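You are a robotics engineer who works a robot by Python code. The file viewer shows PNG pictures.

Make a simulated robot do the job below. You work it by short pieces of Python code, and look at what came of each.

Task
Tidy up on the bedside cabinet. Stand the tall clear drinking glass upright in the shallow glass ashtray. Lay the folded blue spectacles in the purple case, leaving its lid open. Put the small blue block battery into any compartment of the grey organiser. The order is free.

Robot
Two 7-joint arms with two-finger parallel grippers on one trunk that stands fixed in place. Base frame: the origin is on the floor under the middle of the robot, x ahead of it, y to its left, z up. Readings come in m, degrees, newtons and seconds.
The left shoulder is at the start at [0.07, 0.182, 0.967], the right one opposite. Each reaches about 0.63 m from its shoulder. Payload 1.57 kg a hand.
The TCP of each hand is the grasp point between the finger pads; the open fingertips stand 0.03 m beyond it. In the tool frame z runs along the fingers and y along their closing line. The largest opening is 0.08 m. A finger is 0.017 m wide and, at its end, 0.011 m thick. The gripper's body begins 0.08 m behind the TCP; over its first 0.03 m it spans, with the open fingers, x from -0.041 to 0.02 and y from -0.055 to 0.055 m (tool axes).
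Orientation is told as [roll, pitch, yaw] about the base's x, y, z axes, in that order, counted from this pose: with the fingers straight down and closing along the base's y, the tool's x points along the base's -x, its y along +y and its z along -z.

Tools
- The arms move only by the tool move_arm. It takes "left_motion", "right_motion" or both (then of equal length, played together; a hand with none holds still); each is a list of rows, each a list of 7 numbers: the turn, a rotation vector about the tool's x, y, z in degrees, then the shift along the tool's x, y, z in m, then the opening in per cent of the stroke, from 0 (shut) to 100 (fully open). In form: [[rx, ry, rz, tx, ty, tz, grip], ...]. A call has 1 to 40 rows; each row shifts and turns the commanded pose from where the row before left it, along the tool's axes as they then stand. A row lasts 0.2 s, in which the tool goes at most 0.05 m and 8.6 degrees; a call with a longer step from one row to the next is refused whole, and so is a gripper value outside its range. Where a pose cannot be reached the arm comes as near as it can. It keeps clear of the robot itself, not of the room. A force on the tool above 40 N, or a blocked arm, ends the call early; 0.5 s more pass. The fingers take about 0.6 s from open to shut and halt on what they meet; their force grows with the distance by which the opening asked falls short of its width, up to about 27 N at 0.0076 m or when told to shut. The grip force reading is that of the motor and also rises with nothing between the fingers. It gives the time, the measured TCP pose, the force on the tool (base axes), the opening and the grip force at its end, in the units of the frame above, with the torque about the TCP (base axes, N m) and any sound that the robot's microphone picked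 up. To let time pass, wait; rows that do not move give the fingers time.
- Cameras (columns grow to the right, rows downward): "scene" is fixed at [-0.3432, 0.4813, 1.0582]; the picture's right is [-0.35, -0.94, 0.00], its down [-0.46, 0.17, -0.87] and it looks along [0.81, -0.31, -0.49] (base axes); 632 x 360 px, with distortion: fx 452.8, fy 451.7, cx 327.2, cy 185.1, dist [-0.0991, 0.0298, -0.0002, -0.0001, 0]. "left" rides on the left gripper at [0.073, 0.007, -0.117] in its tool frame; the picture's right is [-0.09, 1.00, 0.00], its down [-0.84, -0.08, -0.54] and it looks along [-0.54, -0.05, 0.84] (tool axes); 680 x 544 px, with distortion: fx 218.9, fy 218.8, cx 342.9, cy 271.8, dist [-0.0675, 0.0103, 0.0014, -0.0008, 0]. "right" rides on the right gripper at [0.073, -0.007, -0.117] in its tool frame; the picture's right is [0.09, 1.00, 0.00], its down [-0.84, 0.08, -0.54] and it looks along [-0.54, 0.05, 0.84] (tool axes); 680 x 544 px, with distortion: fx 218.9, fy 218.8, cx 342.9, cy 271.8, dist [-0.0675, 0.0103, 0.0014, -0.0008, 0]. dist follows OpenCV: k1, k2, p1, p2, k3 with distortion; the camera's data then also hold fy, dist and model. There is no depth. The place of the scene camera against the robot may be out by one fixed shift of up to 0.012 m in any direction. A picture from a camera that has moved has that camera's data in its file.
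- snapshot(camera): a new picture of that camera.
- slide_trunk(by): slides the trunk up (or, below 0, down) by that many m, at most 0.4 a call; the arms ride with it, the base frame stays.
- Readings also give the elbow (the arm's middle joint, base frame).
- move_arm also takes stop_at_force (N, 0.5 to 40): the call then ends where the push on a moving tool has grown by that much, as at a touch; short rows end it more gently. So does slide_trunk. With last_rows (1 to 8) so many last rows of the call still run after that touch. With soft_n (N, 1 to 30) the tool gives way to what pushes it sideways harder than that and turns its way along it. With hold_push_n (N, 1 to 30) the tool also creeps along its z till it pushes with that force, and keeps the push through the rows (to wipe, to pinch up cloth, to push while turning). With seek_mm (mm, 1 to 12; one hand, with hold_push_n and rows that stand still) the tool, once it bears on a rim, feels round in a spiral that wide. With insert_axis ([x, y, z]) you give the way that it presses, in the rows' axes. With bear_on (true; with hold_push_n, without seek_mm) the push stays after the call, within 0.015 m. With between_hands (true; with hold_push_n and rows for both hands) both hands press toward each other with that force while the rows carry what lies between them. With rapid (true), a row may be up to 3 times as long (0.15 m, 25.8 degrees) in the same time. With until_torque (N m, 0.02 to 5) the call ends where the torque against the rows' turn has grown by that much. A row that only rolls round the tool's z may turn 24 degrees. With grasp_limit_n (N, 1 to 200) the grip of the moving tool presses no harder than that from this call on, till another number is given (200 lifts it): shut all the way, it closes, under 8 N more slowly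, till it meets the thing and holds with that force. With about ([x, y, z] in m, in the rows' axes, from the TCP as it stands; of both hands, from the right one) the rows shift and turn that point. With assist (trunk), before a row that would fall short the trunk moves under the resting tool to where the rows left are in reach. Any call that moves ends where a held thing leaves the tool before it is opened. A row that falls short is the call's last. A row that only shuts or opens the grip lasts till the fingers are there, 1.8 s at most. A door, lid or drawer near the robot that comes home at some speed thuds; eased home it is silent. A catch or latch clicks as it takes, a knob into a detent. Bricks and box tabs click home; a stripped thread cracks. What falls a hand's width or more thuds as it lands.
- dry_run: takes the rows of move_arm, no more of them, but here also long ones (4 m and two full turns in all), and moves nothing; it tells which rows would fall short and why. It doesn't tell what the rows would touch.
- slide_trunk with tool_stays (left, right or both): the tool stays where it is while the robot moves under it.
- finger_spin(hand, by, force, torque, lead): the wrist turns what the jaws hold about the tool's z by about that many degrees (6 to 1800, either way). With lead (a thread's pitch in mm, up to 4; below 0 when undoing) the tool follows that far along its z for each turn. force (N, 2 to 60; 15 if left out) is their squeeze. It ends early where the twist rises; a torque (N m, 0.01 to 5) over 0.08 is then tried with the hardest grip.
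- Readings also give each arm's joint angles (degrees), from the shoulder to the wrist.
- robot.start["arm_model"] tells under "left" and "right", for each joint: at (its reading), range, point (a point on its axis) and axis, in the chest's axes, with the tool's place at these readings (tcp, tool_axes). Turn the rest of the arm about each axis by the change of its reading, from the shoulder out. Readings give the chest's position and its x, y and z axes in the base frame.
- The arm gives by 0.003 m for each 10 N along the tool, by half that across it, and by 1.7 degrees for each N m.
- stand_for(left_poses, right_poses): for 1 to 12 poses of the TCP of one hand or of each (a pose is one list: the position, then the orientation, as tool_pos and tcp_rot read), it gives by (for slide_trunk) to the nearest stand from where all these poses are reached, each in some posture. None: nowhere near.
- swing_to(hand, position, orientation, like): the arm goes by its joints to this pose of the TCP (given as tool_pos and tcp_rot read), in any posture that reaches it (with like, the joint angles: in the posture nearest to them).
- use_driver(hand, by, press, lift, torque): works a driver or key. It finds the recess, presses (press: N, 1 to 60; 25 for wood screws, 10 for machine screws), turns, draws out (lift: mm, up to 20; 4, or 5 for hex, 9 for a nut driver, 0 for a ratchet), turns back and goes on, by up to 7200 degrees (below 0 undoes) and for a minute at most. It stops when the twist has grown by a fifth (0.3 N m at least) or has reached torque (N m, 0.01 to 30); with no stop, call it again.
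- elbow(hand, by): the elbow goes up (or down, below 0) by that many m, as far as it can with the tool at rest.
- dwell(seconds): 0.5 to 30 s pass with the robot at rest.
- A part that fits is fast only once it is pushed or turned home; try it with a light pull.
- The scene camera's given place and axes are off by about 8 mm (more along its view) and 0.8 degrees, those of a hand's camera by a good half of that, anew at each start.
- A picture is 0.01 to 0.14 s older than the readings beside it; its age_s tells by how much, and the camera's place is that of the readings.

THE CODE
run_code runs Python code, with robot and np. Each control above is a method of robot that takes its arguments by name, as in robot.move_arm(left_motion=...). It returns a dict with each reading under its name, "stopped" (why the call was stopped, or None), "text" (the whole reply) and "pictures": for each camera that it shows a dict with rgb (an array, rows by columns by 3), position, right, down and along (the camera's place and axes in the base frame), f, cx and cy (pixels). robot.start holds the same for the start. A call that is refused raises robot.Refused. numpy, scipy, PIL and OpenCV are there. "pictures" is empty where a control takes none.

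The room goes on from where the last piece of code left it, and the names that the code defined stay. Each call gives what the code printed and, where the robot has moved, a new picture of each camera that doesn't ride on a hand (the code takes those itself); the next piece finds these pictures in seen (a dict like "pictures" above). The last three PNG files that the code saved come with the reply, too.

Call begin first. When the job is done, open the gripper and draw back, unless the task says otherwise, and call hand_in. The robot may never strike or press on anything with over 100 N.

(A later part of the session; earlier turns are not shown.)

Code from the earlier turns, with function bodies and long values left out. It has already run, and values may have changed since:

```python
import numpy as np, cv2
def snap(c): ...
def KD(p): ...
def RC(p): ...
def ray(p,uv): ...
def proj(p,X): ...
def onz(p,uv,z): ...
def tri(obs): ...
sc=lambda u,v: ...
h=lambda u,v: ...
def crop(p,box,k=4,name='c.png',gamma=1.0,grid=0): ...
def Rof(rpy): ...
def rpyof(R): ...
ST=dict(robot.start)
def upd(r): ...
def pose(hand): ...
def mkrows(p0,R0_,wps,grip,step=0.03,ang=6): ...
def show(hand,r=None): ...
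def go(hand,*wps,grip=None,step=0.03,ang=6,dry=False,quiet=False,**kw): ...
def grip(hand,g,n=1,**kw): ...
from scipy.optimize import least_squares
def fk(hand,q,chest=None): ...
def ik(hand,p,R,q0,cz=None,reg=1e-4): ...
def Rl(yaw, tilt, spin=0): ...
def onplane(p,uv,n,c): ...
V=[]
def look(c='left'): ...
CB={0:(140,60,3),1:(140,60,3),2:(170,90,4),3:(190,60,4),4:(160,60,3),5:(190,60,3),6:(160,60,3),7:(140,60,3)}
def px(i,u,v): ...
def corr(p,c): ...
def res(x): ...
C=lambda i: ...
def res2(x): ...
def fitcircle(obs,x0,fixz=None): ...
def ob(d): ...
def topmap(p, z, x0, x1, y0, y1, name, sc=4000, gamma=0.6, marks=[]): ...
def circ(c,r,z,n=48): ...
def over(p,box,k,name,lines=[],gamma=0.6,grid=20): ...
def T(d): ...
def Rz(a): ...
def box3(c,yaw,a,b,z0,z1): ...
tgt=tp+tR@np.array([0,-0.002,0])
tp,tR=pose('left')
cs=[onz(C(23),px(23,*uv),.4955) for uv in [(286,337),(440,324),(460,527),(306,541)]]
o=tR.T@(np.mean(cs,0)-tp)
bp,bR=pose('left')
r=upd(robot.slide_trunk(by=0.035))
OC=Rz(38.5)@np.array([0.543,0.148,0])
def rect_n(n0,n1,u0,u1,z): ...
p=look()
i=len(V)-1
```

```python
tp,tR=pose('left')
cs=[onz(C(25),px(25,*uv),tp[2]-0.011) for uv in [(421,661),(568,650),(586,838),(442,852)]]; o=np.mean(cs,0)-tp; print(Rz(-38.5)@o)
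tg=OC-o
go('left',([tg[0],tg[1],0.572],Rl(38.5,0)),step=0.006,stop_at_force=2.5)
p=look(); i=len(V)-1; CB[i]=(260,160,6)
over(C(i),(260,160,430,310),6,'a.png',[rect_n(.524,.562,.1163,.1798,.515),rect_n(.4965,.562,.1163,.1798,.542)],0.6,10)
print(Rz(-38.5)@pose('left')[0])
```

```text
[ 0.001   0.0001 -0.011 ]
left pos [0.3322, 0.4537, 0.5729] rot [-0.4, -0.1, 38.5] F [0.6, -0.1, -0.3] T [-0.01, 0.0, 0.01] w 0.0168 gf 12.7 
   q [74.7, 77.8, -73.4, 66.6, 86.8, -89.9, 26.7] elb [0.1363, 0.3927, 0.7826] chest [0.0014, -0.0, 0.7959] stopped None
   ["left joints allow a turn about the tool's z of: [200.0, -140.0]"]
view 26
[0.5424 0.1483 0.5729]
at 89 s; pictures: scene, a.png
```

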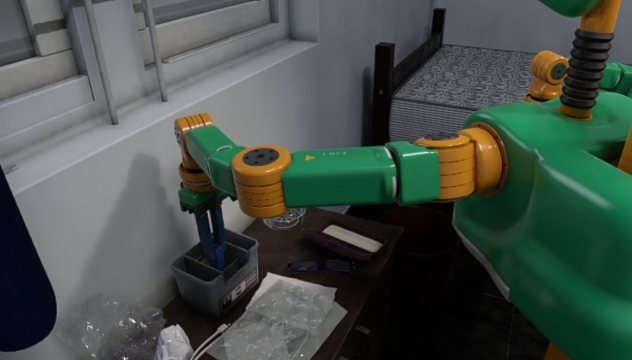

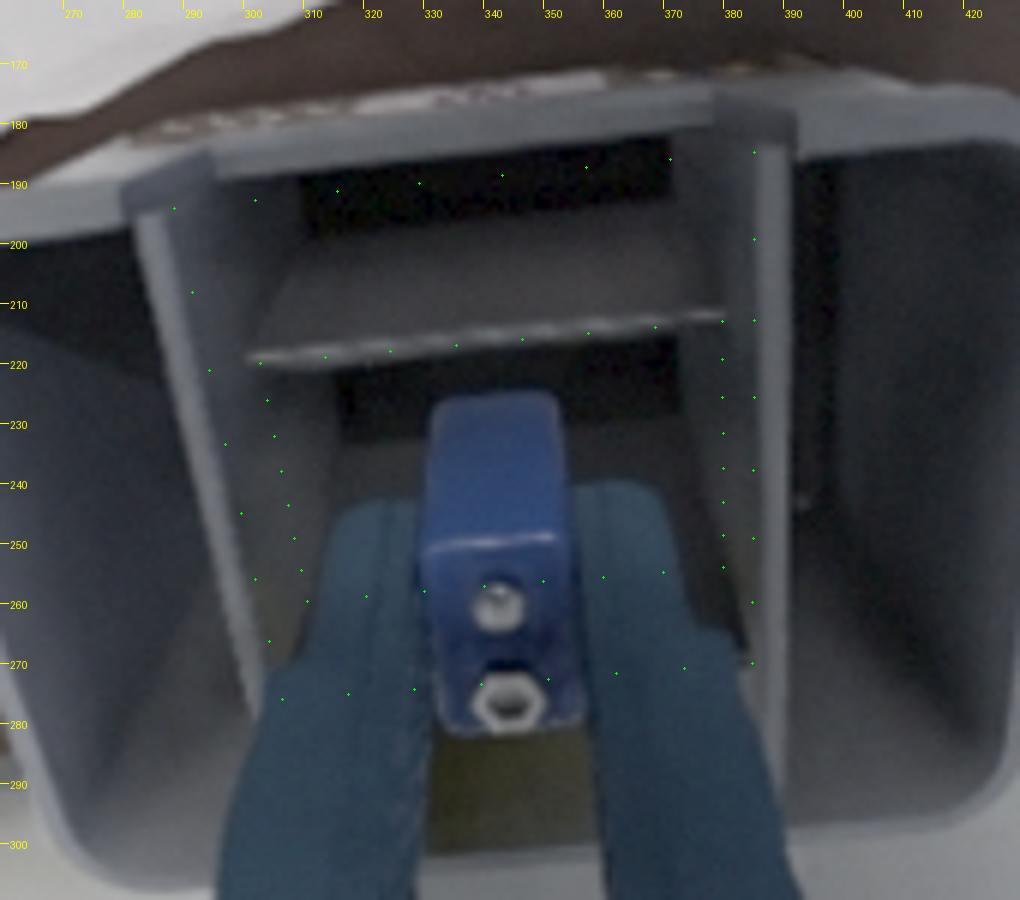

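```python
go('left',([tg[0],tg[1],0.522],Rl(38.5,0)),step=0.005,stop_at_force=2.5)
if not ST['stopped']:
    tp,tR=pose('left')
    go('left',([tp[0],tp[1],0.504],None),step=0.0015,stop_at_force=2.5)
r=upd(robot.dwell(seconds=0.8)); show('left',r)
p=look(); crop(p,(250,170,440,340),6,'a.png',0.5,10)
print(Rz(-38.5)@pose('left')[0])
```

```text
left pos [0.3322, 0.4521, 0.5233] rot [0.2, 0.0, 38.4] F [0.1, -0.1, -0.3] T [0.02, 0.01, 0.01] w 0.0168 gf 13.1 
   q [63.8, 74.7, -73.6, 63.2, 87.8, -78.9, 26.2] elb [0.1422, 0.3884, 0.7722] chest [0.0018, 0.0009, 0.8017] stopped None
   ["left joints allow a turn about the tool's z of: [190.0, -140.0]"]
left pos [0.3322, 0.4528, 0.5089] rot [0.1, 0.0, 38.4] F [0.0, -0.5, 0.8] T [-0.03, 0.0, -0.02] w 0.0168 gf 12.6 
   q [61.5, 73.9, -73.9, 61.6, 88.5, -76.2, 25.3] elb [0.1443, 0.3867, 0.7693] chest [0.0016, 0.0006, 0.8018] stopped stopped in row 10 (left hand): the force on the tool changed by as much as was asked; the commanded pose now lies on the row's line, as far along as the tool got
   ["left joints allow a turn about the tool's z of: [190.0, -140.0]", "stopped in row 10 (left hand): the force on the tool changed by as much as was asked; the commanded pose now lies on the row's line, as far along as the tool got"]
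left pos [0.3322, 0.4528, 0.5089] rot [0.1, 0.0, 38.4] F [0.3, -0.2, 1.4] T [0.02, -0.01, -0.01] w 0.0168 gf 12.7 
   q [61.5, 73.8, -73.9, 61.6, 88.5, -76.3, 25.3] elb [0.1443, 0.388, 0.7677] chest [0.0016, 0.0007, 0.8018] stopped None
view 27
[0.5419 0.1476 0.5089]
at 94 s; pictures: scene, a.png
```

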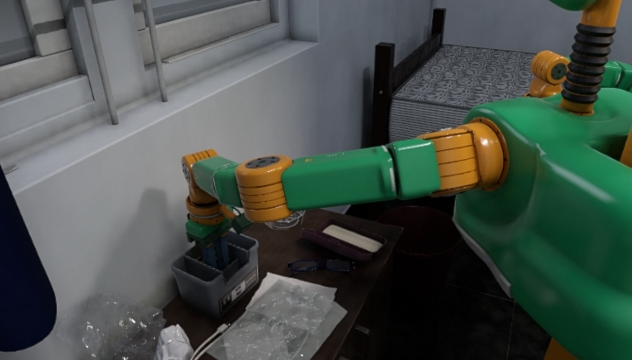

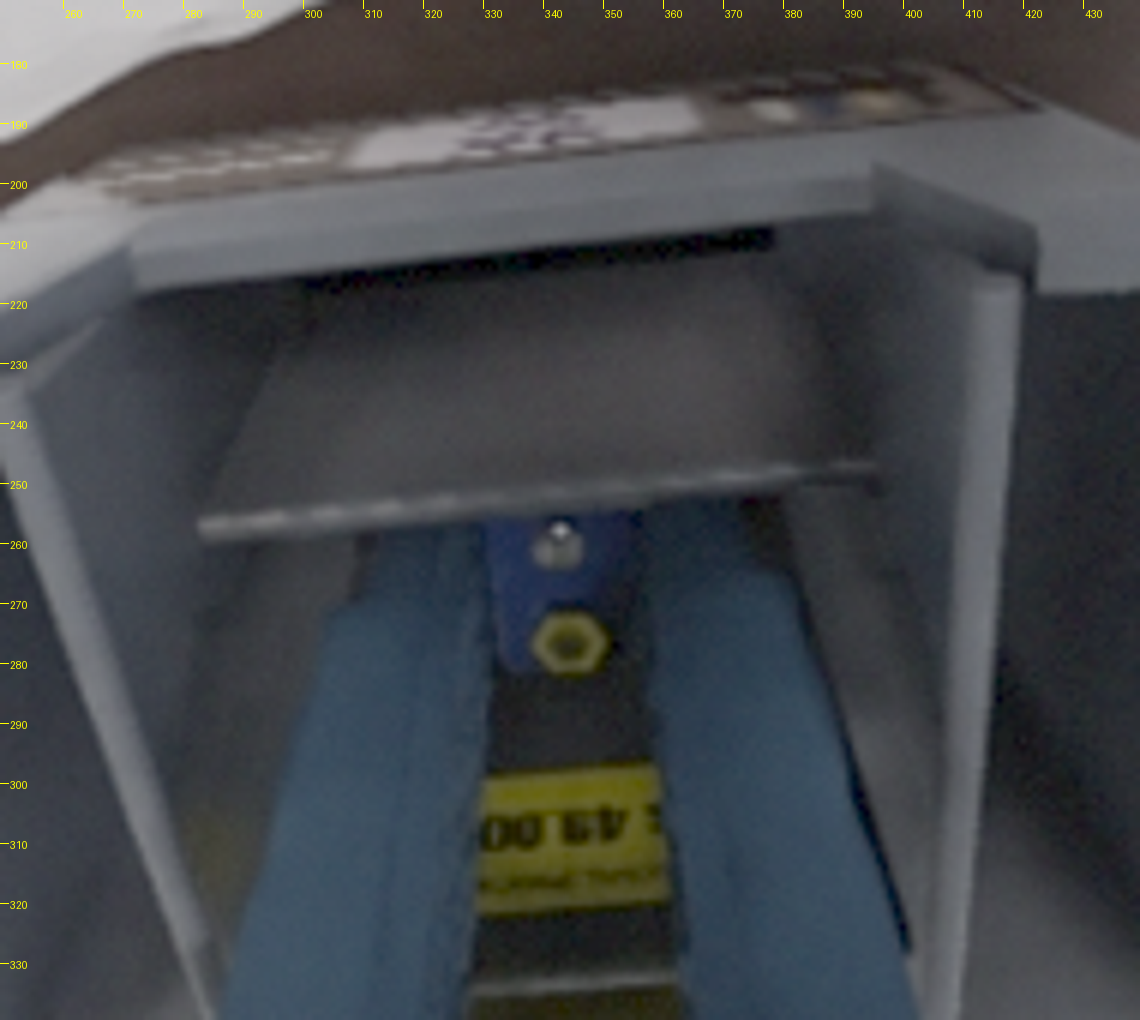

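```python
grip('left',31,n=3)
tp,tR=pose('left')
go('left',([tp[0],tp[1],0.615],None),step=0.008,stop_at_force=3)
if not ST['stopped']:
    go('left',([0.36,0.47,0.63],Rl(38.5,5)),grip=100,grasp_limit_n=200)
p=look(); crop(p,(240,60,460,270),5,'a.png',0.5,10)
```

```text
left pos [0.3307, 0.4533, 0.5097] rot [0.1, 0.1, 38.4] F [0.5, -0.8, -0.8] T [0.0, 0.02, 0.02] w 0.0248 gf 0.0 
   q [61.4, 73.7, -73.9, 61.5, 88.5, -76.3, 25.3] elb [0.1445, 0.3867, 0.7669] chest [0.0017, 0.0008, 0.8017] stopped None
   ["left joints allow a turn about the tool's z of: [190.0, -140.0]"]
left pos [0.3323, 0.4538, 0.6149] rot [0.1, 0.1, 38.4] F [-0.3, 0.3, -0.1] T [0.01, 0.02, 0.05] w 0.0248 gf 0.0 
   q [77.3, 76.8, -65.7, 66.2, 82.4, -99.7, 26.6] elb [0.1409, 0.3915, 0.796] chest [0.0017, 0.0008, 0.8018] stopped None
   ["left joints allow a turn about the tool's z of: [190.0, -140.0]"]
left pos [0.3597, 0.4699, 0.6304] rot [-0.1, -4.7, 38.6] F [-0.4, 0.5, 0.3] T [0.0, -0.01, 0.01] w 0.0801 gf 0.0 
   q [83.7, 70.5, -64.7, 56.0, 75.4, -100.2, 21.4] elb [0.1593, 0.3803, 0.7943] chest [0.0026, 0.0006, 0.7953] stopped None
   ["left joints allow a turn about the tool's z of: [190.0, -150.0]"]
view 28
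at 101 s; pictures: scene, a.png
```

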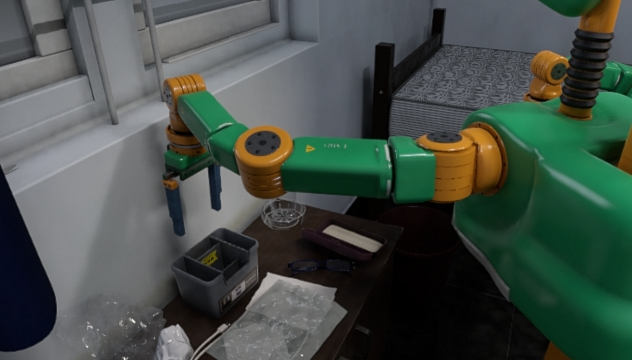

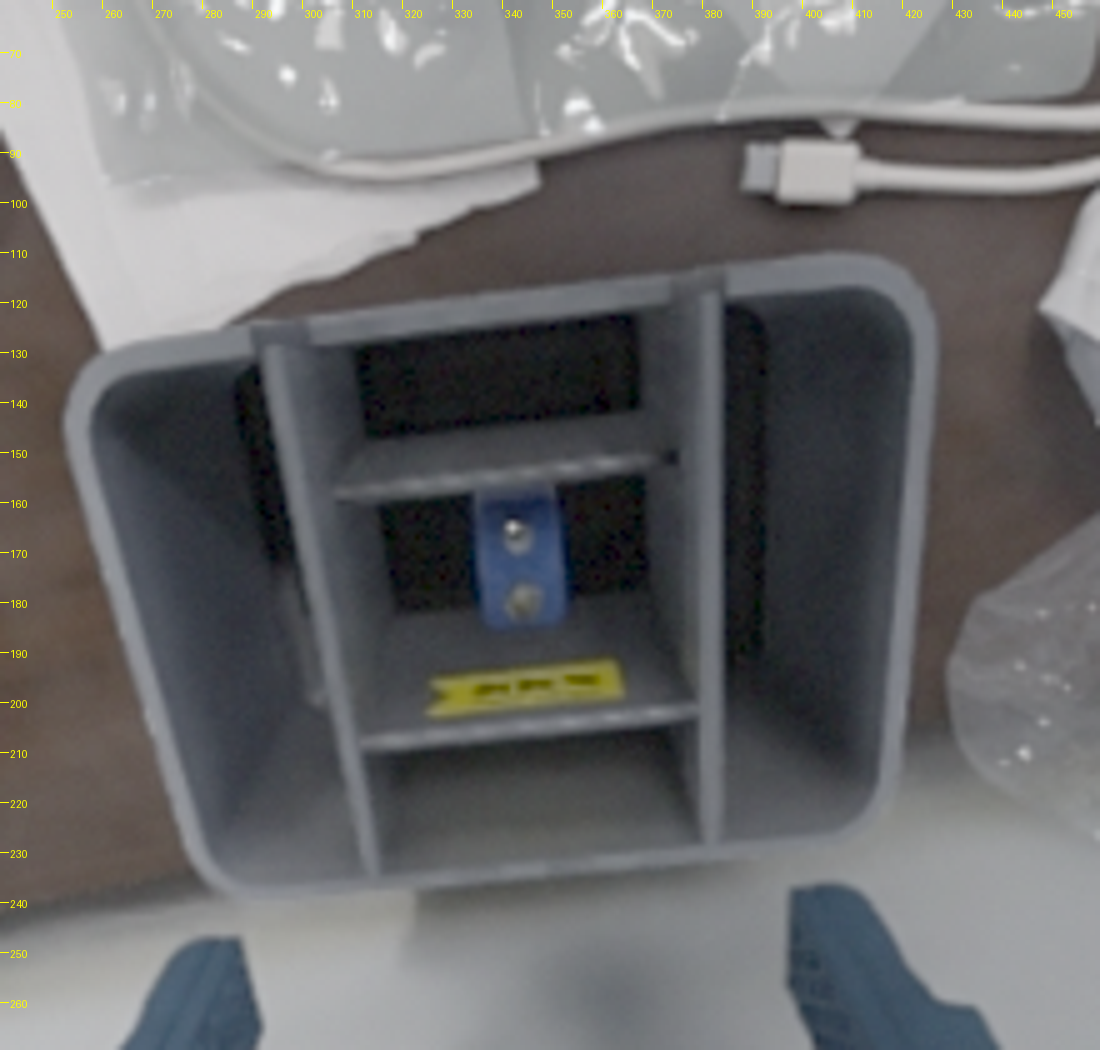

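```python
go('left',([0.33,0.40,0.635],Rl(25,0)),([0.335,0.265,0.60],Rl(-20,0)),([0.35,0.25,0.555],Rl(-20,0)),step=0.02)
p=look(); CB[29]=(220,110,5); crop(p,(220,110,480,300),5,'a.png',0.5,10)
go('left',([0.335,0.275,0.555],Rl(35,0)))
p=look(); CB[30]=(190,110,5); crop(p,(190,110,450,310),5,'b.png',0.5,10)
go('left',([0.385,0.21,0.565],Rl(-56,0)))
p=look(); CB[31]=(200,50,4); crop(p,(200,50,500,300),4,'c.png',0.5,10)
```

```text
left pos [0.3493, 0.2507, 0.5537] rot [0.4, 0.0, -19.7] F [-0.7, 0.0, 0.1] T [0.04, 0.0, 0.04] w 0.0801 gf 0.0 
   q [68.6, 62.7, -71.4, 106.4, 80.0, -92.4, 22.2] elb [0.1819, 0.3637, 0.7617] chest [0.0021, 0.0002, 0.7985] stopped None
   ["left joints allow a turn about the tool's z of: [190.0, -150.0]"]
view 29
left pos [0.3363, 0.2714, 0.5556] rot [-0.3, 0.0, 34.8] F [-0.4, 0.0, 0.1] T [0.0, -0.01, 0.02] w 0.0801 gf 0.1 
   q [64.3, 69.2, -67.0, 108.9, 81.1, -91.2, 72.6] elb [0.1609, 0.3776, 0.7629] chest [0.0019, 0.0003, 0.7985] stopped None
   ["left joints allow a turn about the tool's z of: [240.0, -100.0]"]
view 30
left pos [0.3867, 0.2129, 0.5638] rot [0.0, 0.1, -56.0] F [-0.3, -0.1, 0.0] T [-0.04, -0.01, -0.03] w 0.0801 gf 0.0 
   q [74.3, 49.7, -72.6, 95.1, 80.3, -96.1, -12.7] elb [0.2255, 0.3328, 0.7572] chest [0.0021, 0.0013, 0.7943] stopped None
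   ["left joints allow a turn about the tool's z of: [160.0, -190.0]"]
view 31
at 111 s; pictures: scene, a.png, b.png, c.png
```

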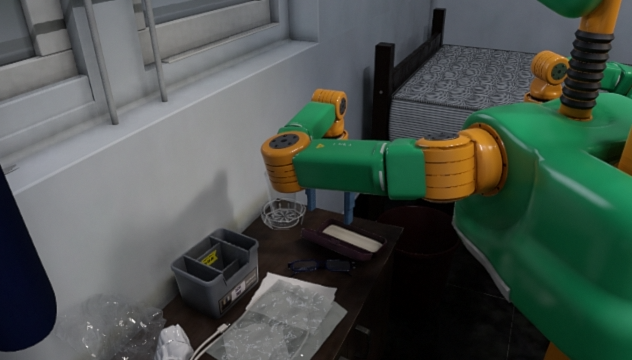

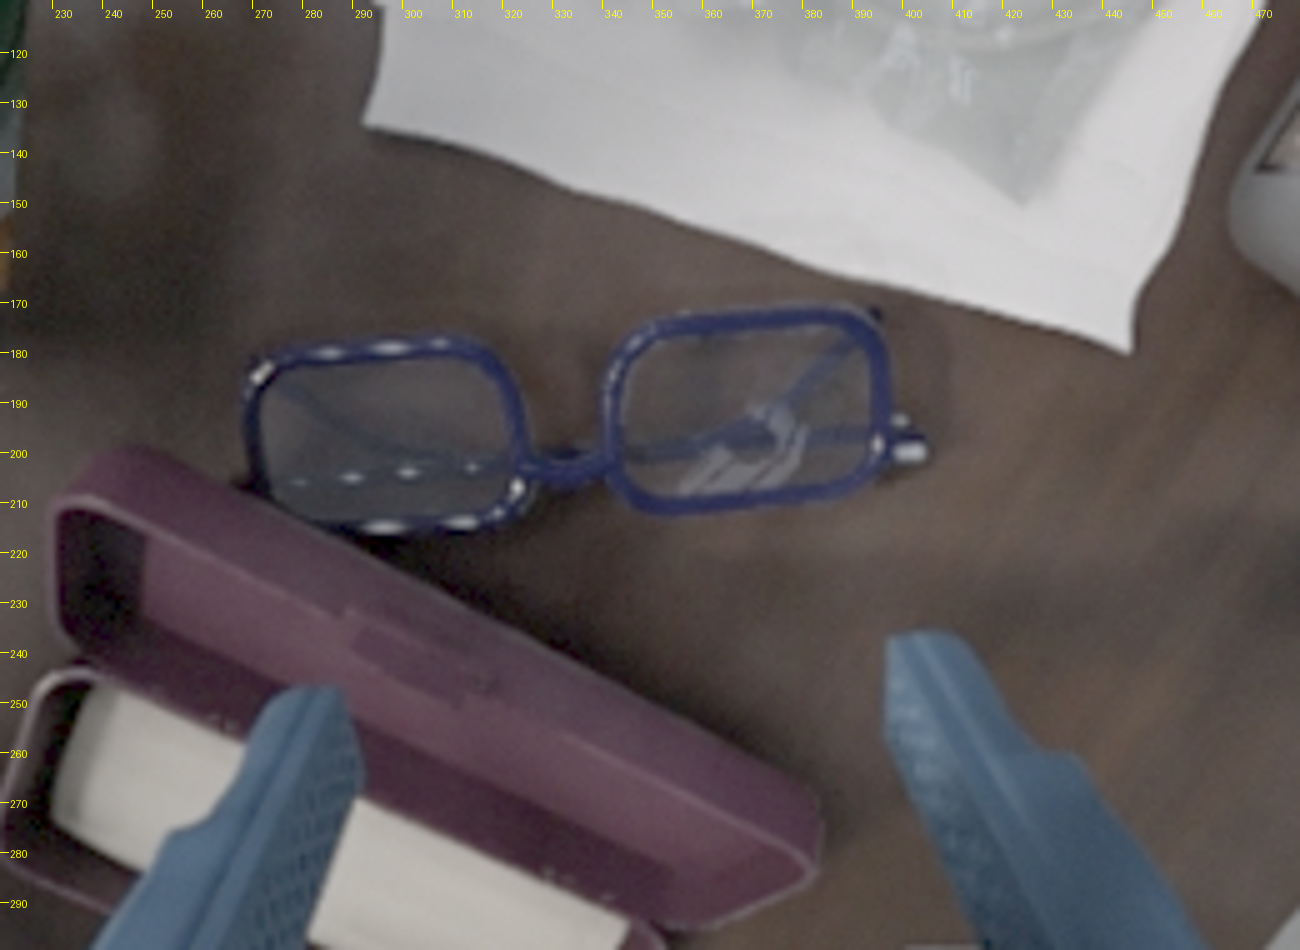

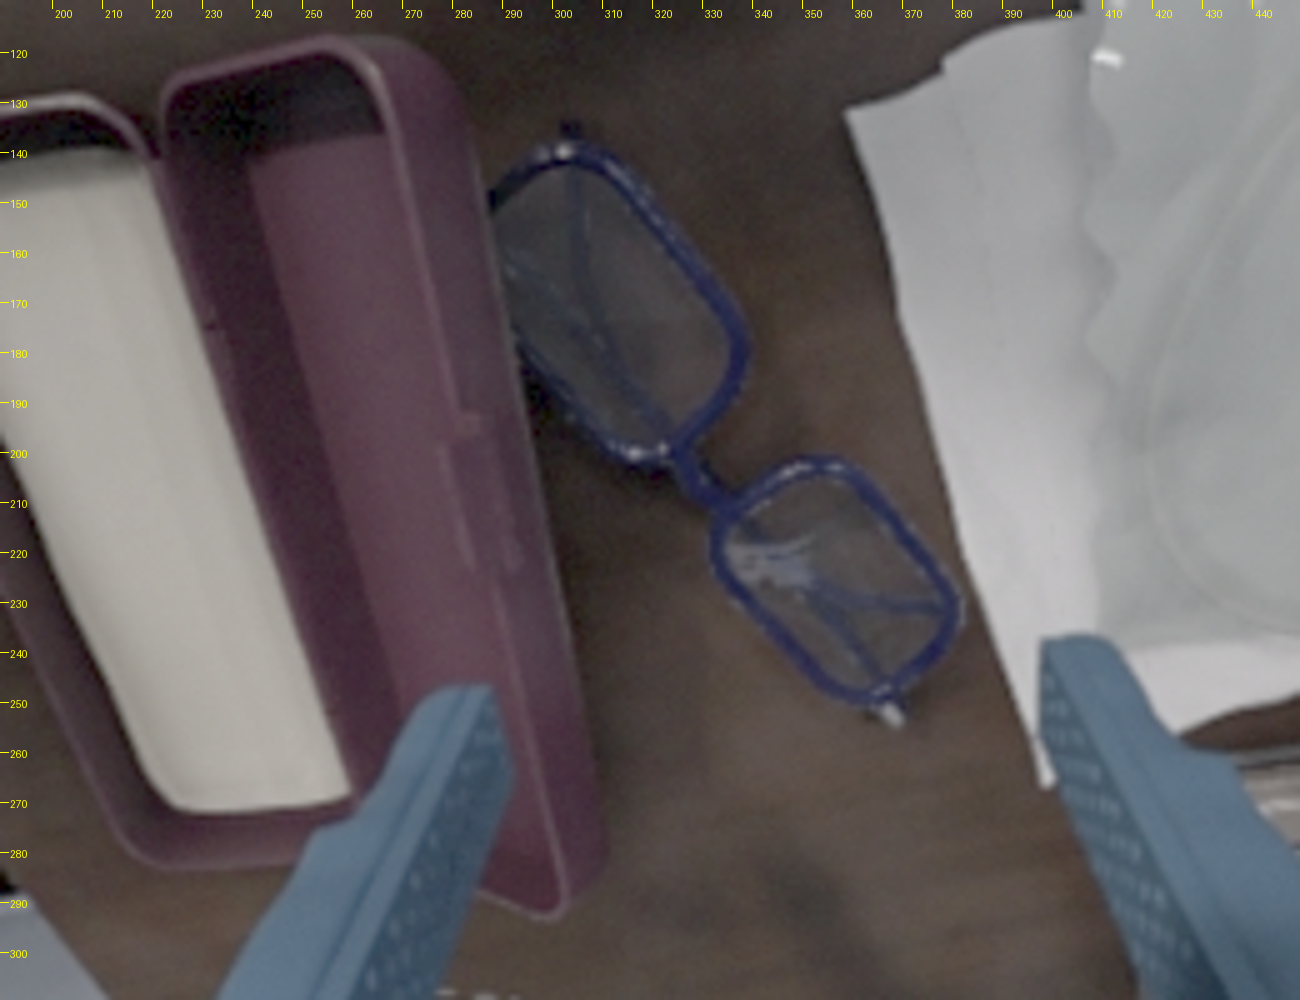

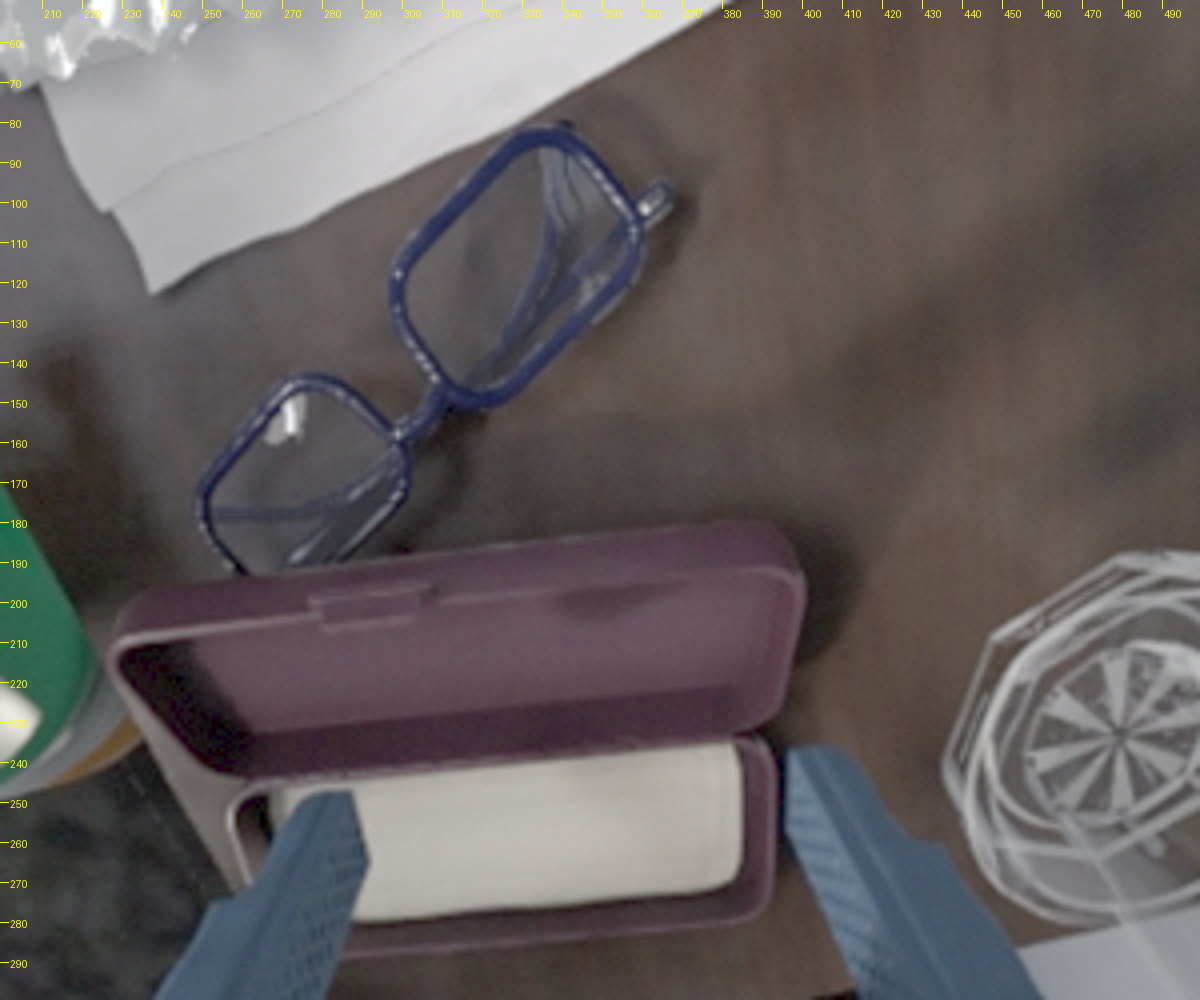

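```python
CA=34.4
def fitline(d,x0):
    obs=ob(d)
    def f(x):
        out=[]
        for p,uv in obs:
            X=Rz(-CA-x[2])@onz(p,uv,x[1]); out.append(X[1]-x[0])
        return np.array(out)*1000
    s=least_squares(f,[*x0,0],x_scale=[.001,.001,.1]); x=s.x
    mid=np.mean([onz(p,uv,x[1]) for p,uv in obs],0); m=Rz(-CA-x[2])@mid; m[1]=x[0]; 
    return Rz(-CA)@Rz(CA+x[2])@m, round(CA+x[2],1), round(np.sqrt(np.mean(s.fun**2)),2)
print('lid rim',fitline({29:[(120,505),(300,598),(560,735),(780,850)],30:[(392,130),(440,380),(500,630),(555,860)],31:[(170,634),(290,620),(470,598),(740,572)],3:[(420,20),(560,35),(780,62),(1020,95)],4:[(827,180),(812,300),(786,410),(760,520)]},[-.02,.5]))
print('lid outer',fitline({29:[(200,470),(400,572),(600,675),(780,770)],30:[(480,170),(520,370),(560,570),(595,750)],31:[(200,583),(400,560),(700,525)],2:[(620,352),(740,430),(880,545)]},[-.0,.48]))
print('front rim',fitline({31:[(380,953),(550,938),(720,922)],3:[(440,548),(680,572),(850,585)],4:[(449,180),(453,260),(466,420),(472,500)],2:[(520,745),(700,840)],5:[(110,20),(190,200)]},[-.11,.472]))
print('hinge rim',fitline({31:[(280,783),(500,757),(720,737)],3:[(450,312),(700,337),(900,358)],4:[(632,180),(622,350),(611,490)],30:[(165,200),(250,480),(340,740)]},[-.06,.472]))
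print('cloth front',fitline({31:[(380,917),(550,903),(690,889)],3:[(500,528),(680,545),(830,556)],4:[(465,200),(470,350),(479,480)],2:[(520,705),(680,795)]},[-.11,.46]))
for nm,d in {'cloth corner':{31:(735,875),3:(872,550),4:(487,508),2:(752,818),5:(225,214),30:(175,803)},
 'hingeL':{29:(910,451),30:(892,715),31:(652,203),2:(1103,387)},
 'bridge':{29:(568,470),30:(697,482),31:(422,415),2:(858,377)},
 'bridgeL':{29:(610,464),30:(722,508),31:(444,392)},
 'bridgeR':{29:(522,468),30:(680,450),31:(400,436)},
 'tipL':{29:(877,314),31:(566,126),7:(378,213),18:(90,243)},
 'tipR':{30:(570,127),2:(624,277),1:(598,189),0:(487,487)},
 }.items():
    X,e=T(d); print(nm,X,Rz(-CA)@X,e)
topmap(C(29),.465,.27,.38,.17,.34,'a.png',sc=7000,gamma=.5)
topmap(C(31),.465,.27,.38,.17,.34,'b.png',sc=7000,gamma=.5)
topmap(C(4),.472,.30,.48,.07,.28,'c.png',sc=5000,gamma=.5)
```

```text
lid rim (array([ 0.4091, -0.0084,  0.5051]), np.float64(34.2), np.float64(0.88))
lid outer (array([ 0.4086, -0.0012,  0.4904]), np.float64(34.4), np.float64(1.05))
front rim (array([ 0.423 , -0.1177,  0.4721]), np.float64(34.7), np.float64(0.84))
hinge rim (array([ 0.4136, -0.0597,  0.4689]), np.float64(34.5), np.float64(0.41))
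cloth front (array([ 0.4206, -0.1156,  0.4563]), np.float64(34.4), np.float64(0.61))
cloth corner [0.4627 0.1794 0.4522] [ 0.4831 -0.1134  0.4522] [[-1.3, -0.2], [1.0, 0.4], [0.0, -0.0], [-0.6, -0.1], [0.6, 0.8], [0.2, 0.1]]
hingeL [0.3529 0.3128 0.4643] [0.4679 0.0587 0.4643] [[-0.3, -0.8], [-1.0, 0.1], [0.0, -1.5], [0.1, 0.6]]
bridge [0.3286 0.2532 0.4654] [0.4141 0.0233 0.4654] [[-0.0, -1.2], [-0.6, 0.5], [-0.2, 0.1], [0.1, 0.3]]
bridgeL [0.3311 0.2601 0.4647] [0.4201 0.0276 0.4647] [[-0.6, -0.9], [-0.5, 0.8], [0.2, -0.3]]
bridgeR [0.3252 0.2467 0.4651] [0.4077 0.0198 0.4651] [[1.4, -1.1], [-1.7, 0.4], [-0.9, -0.1]]
tipL [0.3301 0.3161 0.4527] [0.4509 0.0743 0.4527] [[-0.7, -0.2], [-1.3, -0.1], [0.6, 1.4], [-0.6, 0.3]]
tipR [0.2869 0.2062 0.4541] [0.3532 0.008  0.4541] [[-0.4, 0.8], [0.5, 0.0], [0.2, -0.6], [-0.5, -0.1]]
at 111 s; pictures: a.png, b.png, c.png
```

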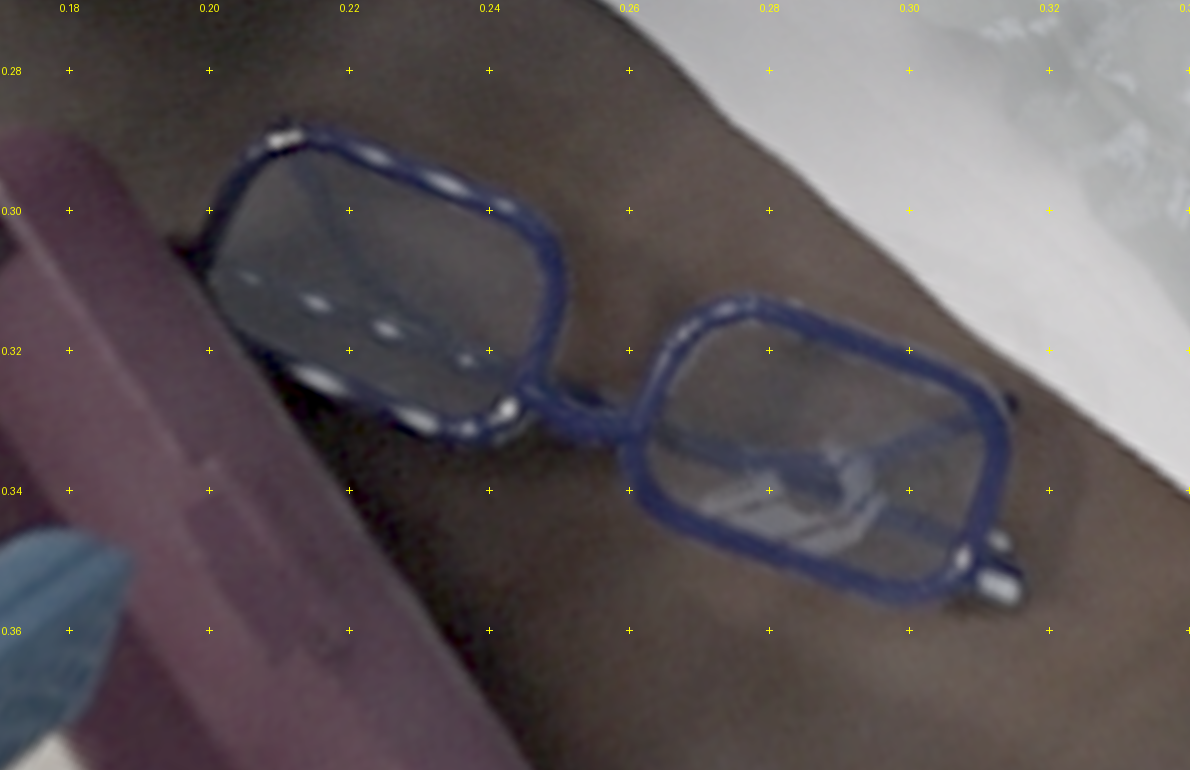

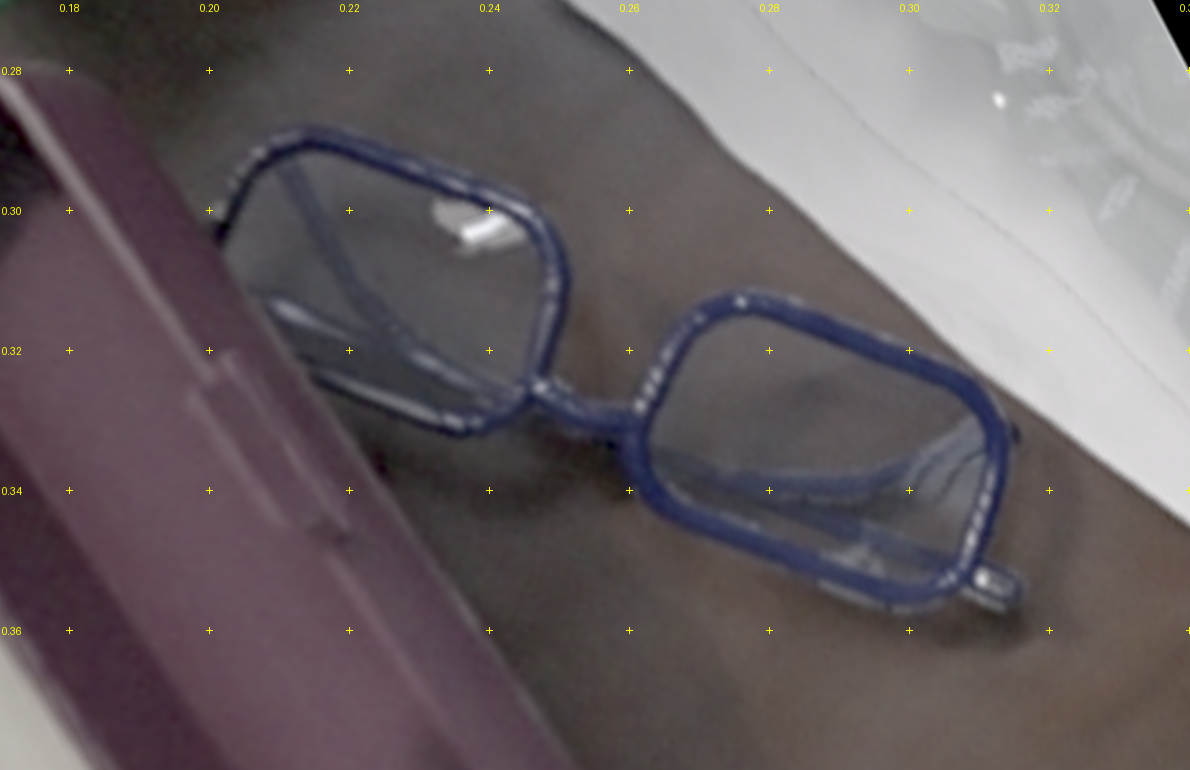

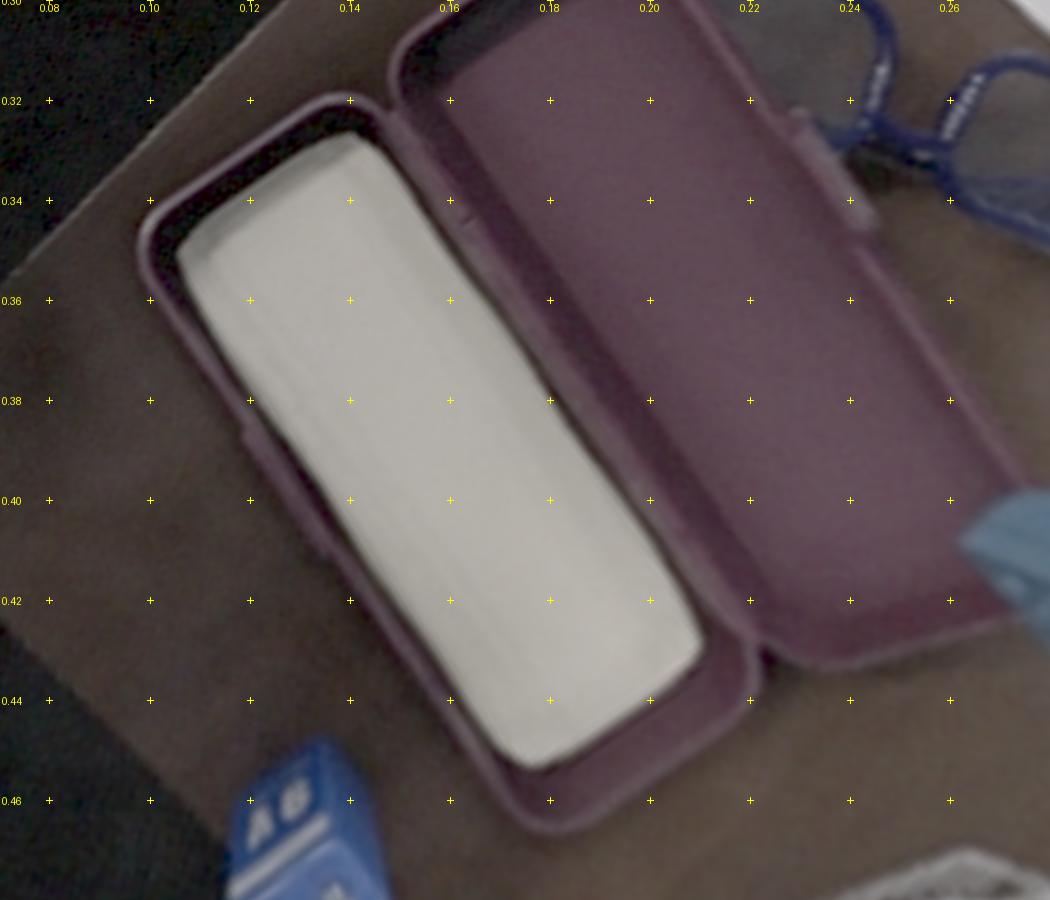

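```python
SA=70.
Sc=np.array([0.3215,0.2558,0.465])
e1=Rz(SA)@np.array([1,0,0.]); e2=Rz(SA)@np.array([0,1,0.])
def rotmap(p,z,c,ang,hl,hw,name,sc=7000,gamma=.5,lines=[]):
    # picture: right = along ang, up = left of it
    q=dict(p); Rm=Rz(90-ang)
    q['position']=Rm@(np.array(p['position'])-np.array([c[0],c[1],0]))
    for k in('right','down','along'): q[k]=Rm@p[k]
    return topmap(q,z,-hw,hw,-hl,hl,name,sc,gamma,lines)
SG=Sc+0.028*e1
go('left',([SG[0],SG[1],0.555],Rl(20,0)),([SG[0],SG[1],0.53],Rl(SA,0)),grip=60,step=0.02,ang=6)
p=look(); i=len(V)-1; CB[i]=(260,90,5); crop(p,(260,90,440,300),5,'a.png',0.5,10)
rotmap(C(i),.464,Sc,SA,.08,.05,'b.png')
tp,tR=pose('left'); print(Rz(-SA)@(tp-Sc))
```

```text
left pos [0.3289, 0.2809, 0.5291] rot [-0.2, 0.0, 70.4] F [-0.2, -0.7, 0.0] T [0.01, -0.02, 0.02] w 0.0479 gf 0.2 
   q [60.2, 71.3, -68.9, 109.2, 78.8, -86.0, 106.8] elb [0.1523, 0.3816, 0.7592] chest [0.0026, 0.0015, 0.7947] stopped None
   ["left joints allow a turn about the tool's z of: [280.0, -60.0]"]
view 32
[0.0261 0.0016 0.0641]
at 115 s; pictures: scene, a.png, b.png
```

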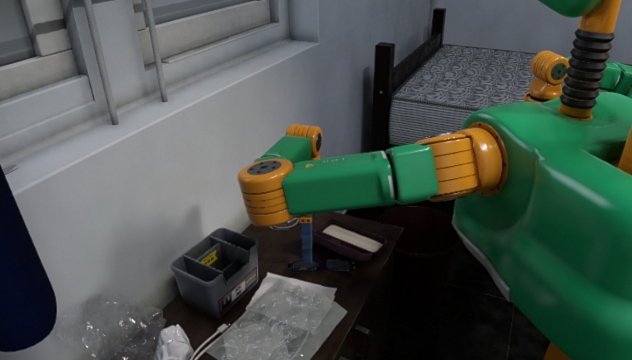

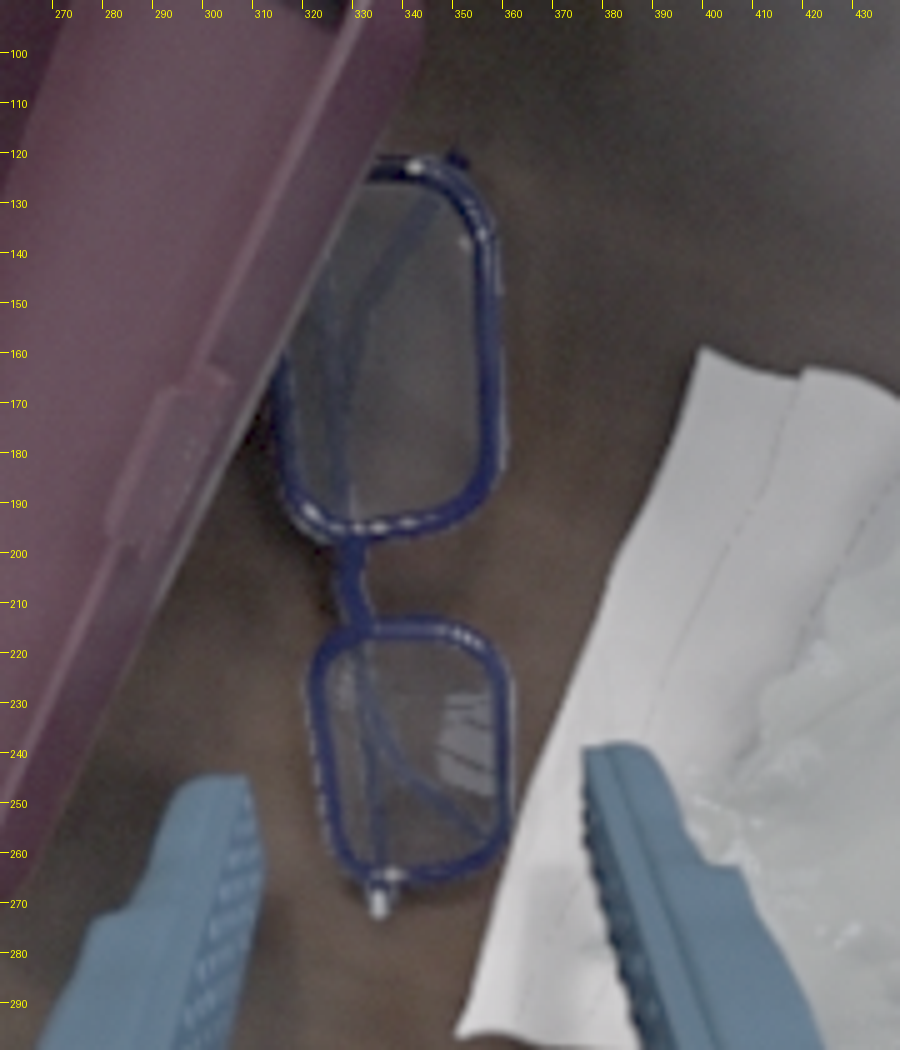

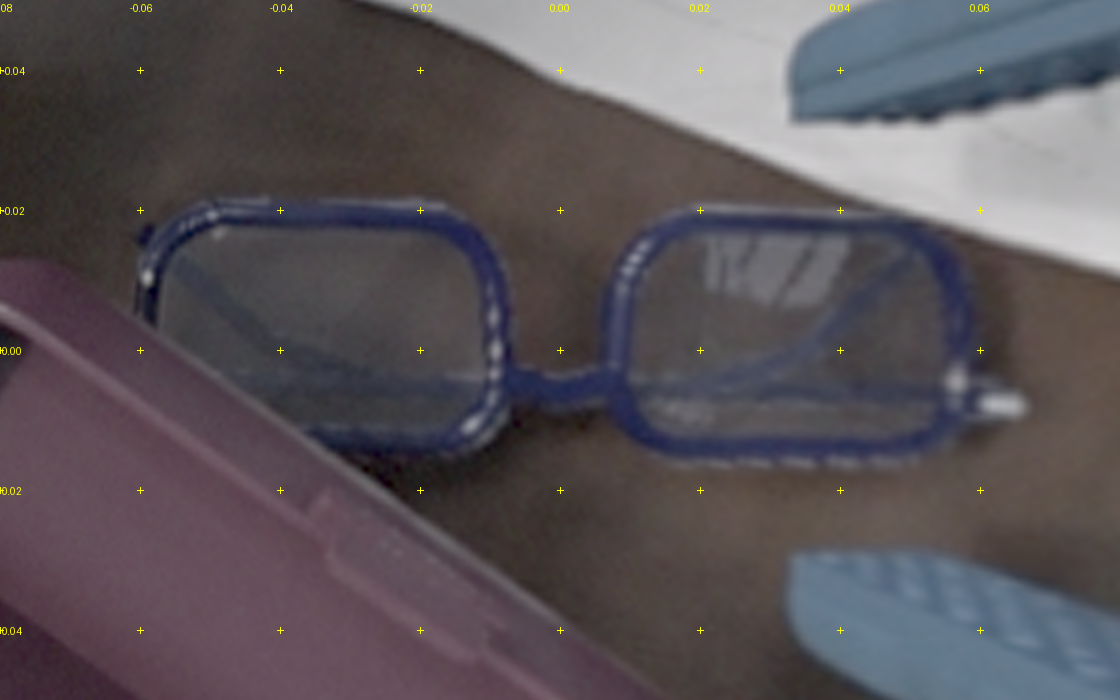

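```python
SG=Sc+0.029*e1+0.0015*e2
go('left',([SG[0],SG[1],0.4892],Rl(69.3,0)),grip=60,step=0.006,stop_at_force=2.5)
p=look(); i=len(V)-1; CB[i]=(270,110,5); crop(p,(270,110,430,310),5,'a.png',0.5,10)
crop(snap('scene'),(270,210,380,290),9,'b.png',0.5,20)
tp,tR=pose('left'); print(Rz(-SA)@(tp-Sc))
```

```text
left pos [0.3294, 0.2848, 0.4893] rot [0.2, 0.1, 69.0] F [0.7, -0.2, -0.2] T [0.02, 0.03, 0.02] w 0.0479 gf 0.1 
   q [54.9, 68.7, -71.4, 103.8, 74.6, -79.1, 103.6] elb [0.1561, 0.3797, 0.745] chest [0.0026, 0.0015, 0.7947] stopped None
   ["left joints allow a turn about the tool's z of: [270.0, -70.0]"]
view 33
[0.03   0.0025 0.0243]
at 117 s; pictures: scene, a.png, b.png
```

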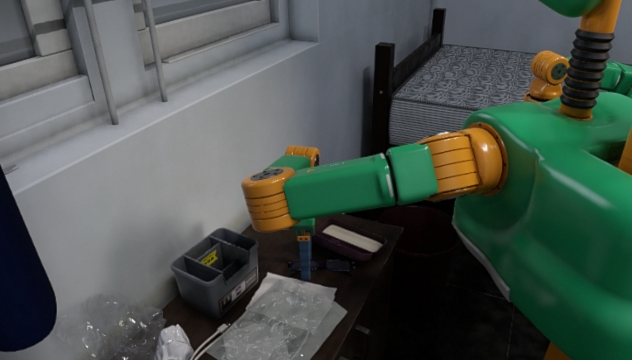

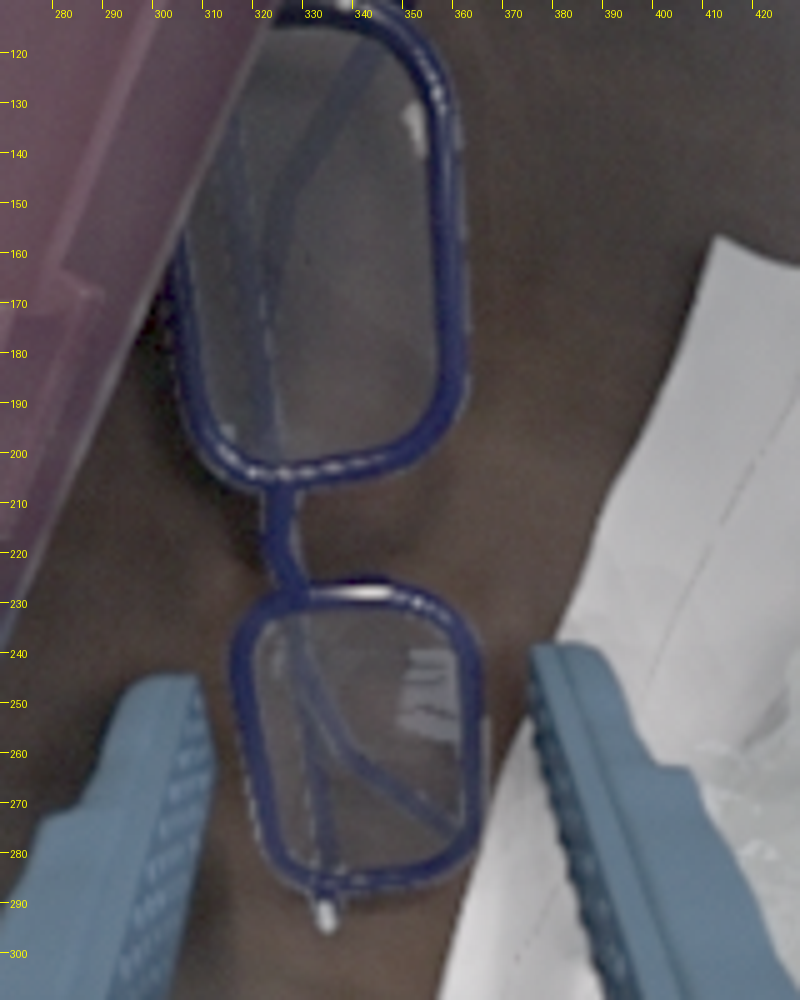

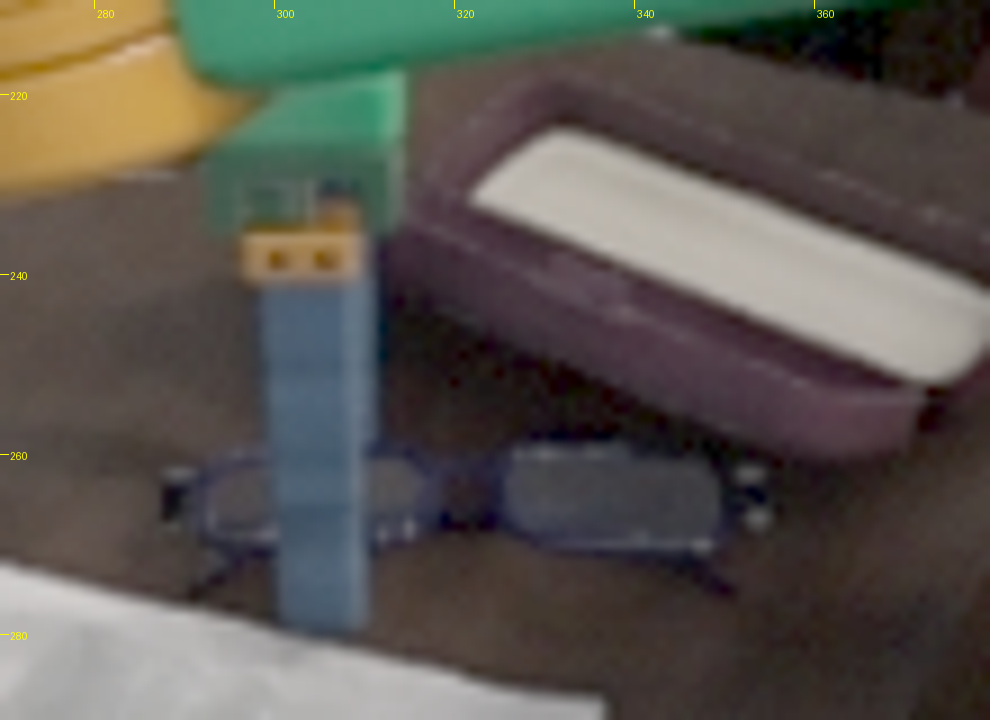

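```python
upd(robot.move_arm(left_motion=[[0,0,0,0,-0.0012,0,60]]))
grip('left',0,grasp_limit_n=7.5)
r=upd(robot.dwell(seconds=0.8)); show('left',r)
sp,sR=pose('left')
p=look(); i=len(V)-1; CB[i]=(270,90,5); crop(p,(270,90,430,310),5,'a.png',0.5,10)
W=Rz(CA)@np.array([0,1,0.])
if 0.028<ST['left_grip_width']<0.042:
    go('left',(sp+[0,0,0.005]+0.002*W,None),step=0.002)
    p=look(); i=len(V)-1; CB[i]=(270,90,5); crop(p,(270,90,430,310),5,'b.png',0.5,10)
    crop(snap('scene'),(270,210,380,290),9,'c.png',0.5,20)
```

```text
left pos [0.3305, 0.2844, 0.4892] rot [0.3, -0.1, 69.0] F [0.3, 0.4, -0.2] T [0.04, 0.01, -0.01] w 0.0341 gf 6.8 
   q [55.1, 68.2, -71.4, 103.6, 74.3, -79.6, 103.9] elb [0.156, 0.3778, 0.7408] chest [0.0026, 0.0014, 0.7947] stopped None
   ["left joints allow a turn about the tool's z of: [270.0, -70.0]"]
left pos [0.3304, 0.2846, 0.4891] rot [0.3, -0.1, 69.0] F [-0.7, 0.3, -0.5] T [0.04, -0.02, 0.0] w 0.0341 gf 7.1 
   q [55.1, 68.3, -71.4, 103.6, 74.3, -79.6, 103.9] elb [0.156, 0.3778, 0.7408] chest [0.0026, 0.0015, 0.7947] stopped None
view 34
left pos [0.3295, 0.2841, 0.4946] rot [0.3, -0.1, 69.0] F [-1.1, 0.0, 0.2] T [-0.02, -0.04, -0.03] w 0.0341 gf 6.8 
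   q [55.4, 69.1, -71.0, 104.4, 74.9, -80.2, 103.7] elb [0.1542, 0.3763, 0.7458] chest [0.0026, 0.0015, 0.7947] stopped None
   ["left joints allow a turn about the tool's z of: [270.0, -70.0]"]
view 35
at 121 s; pictures: scene, a.png, b.png, c.png
```

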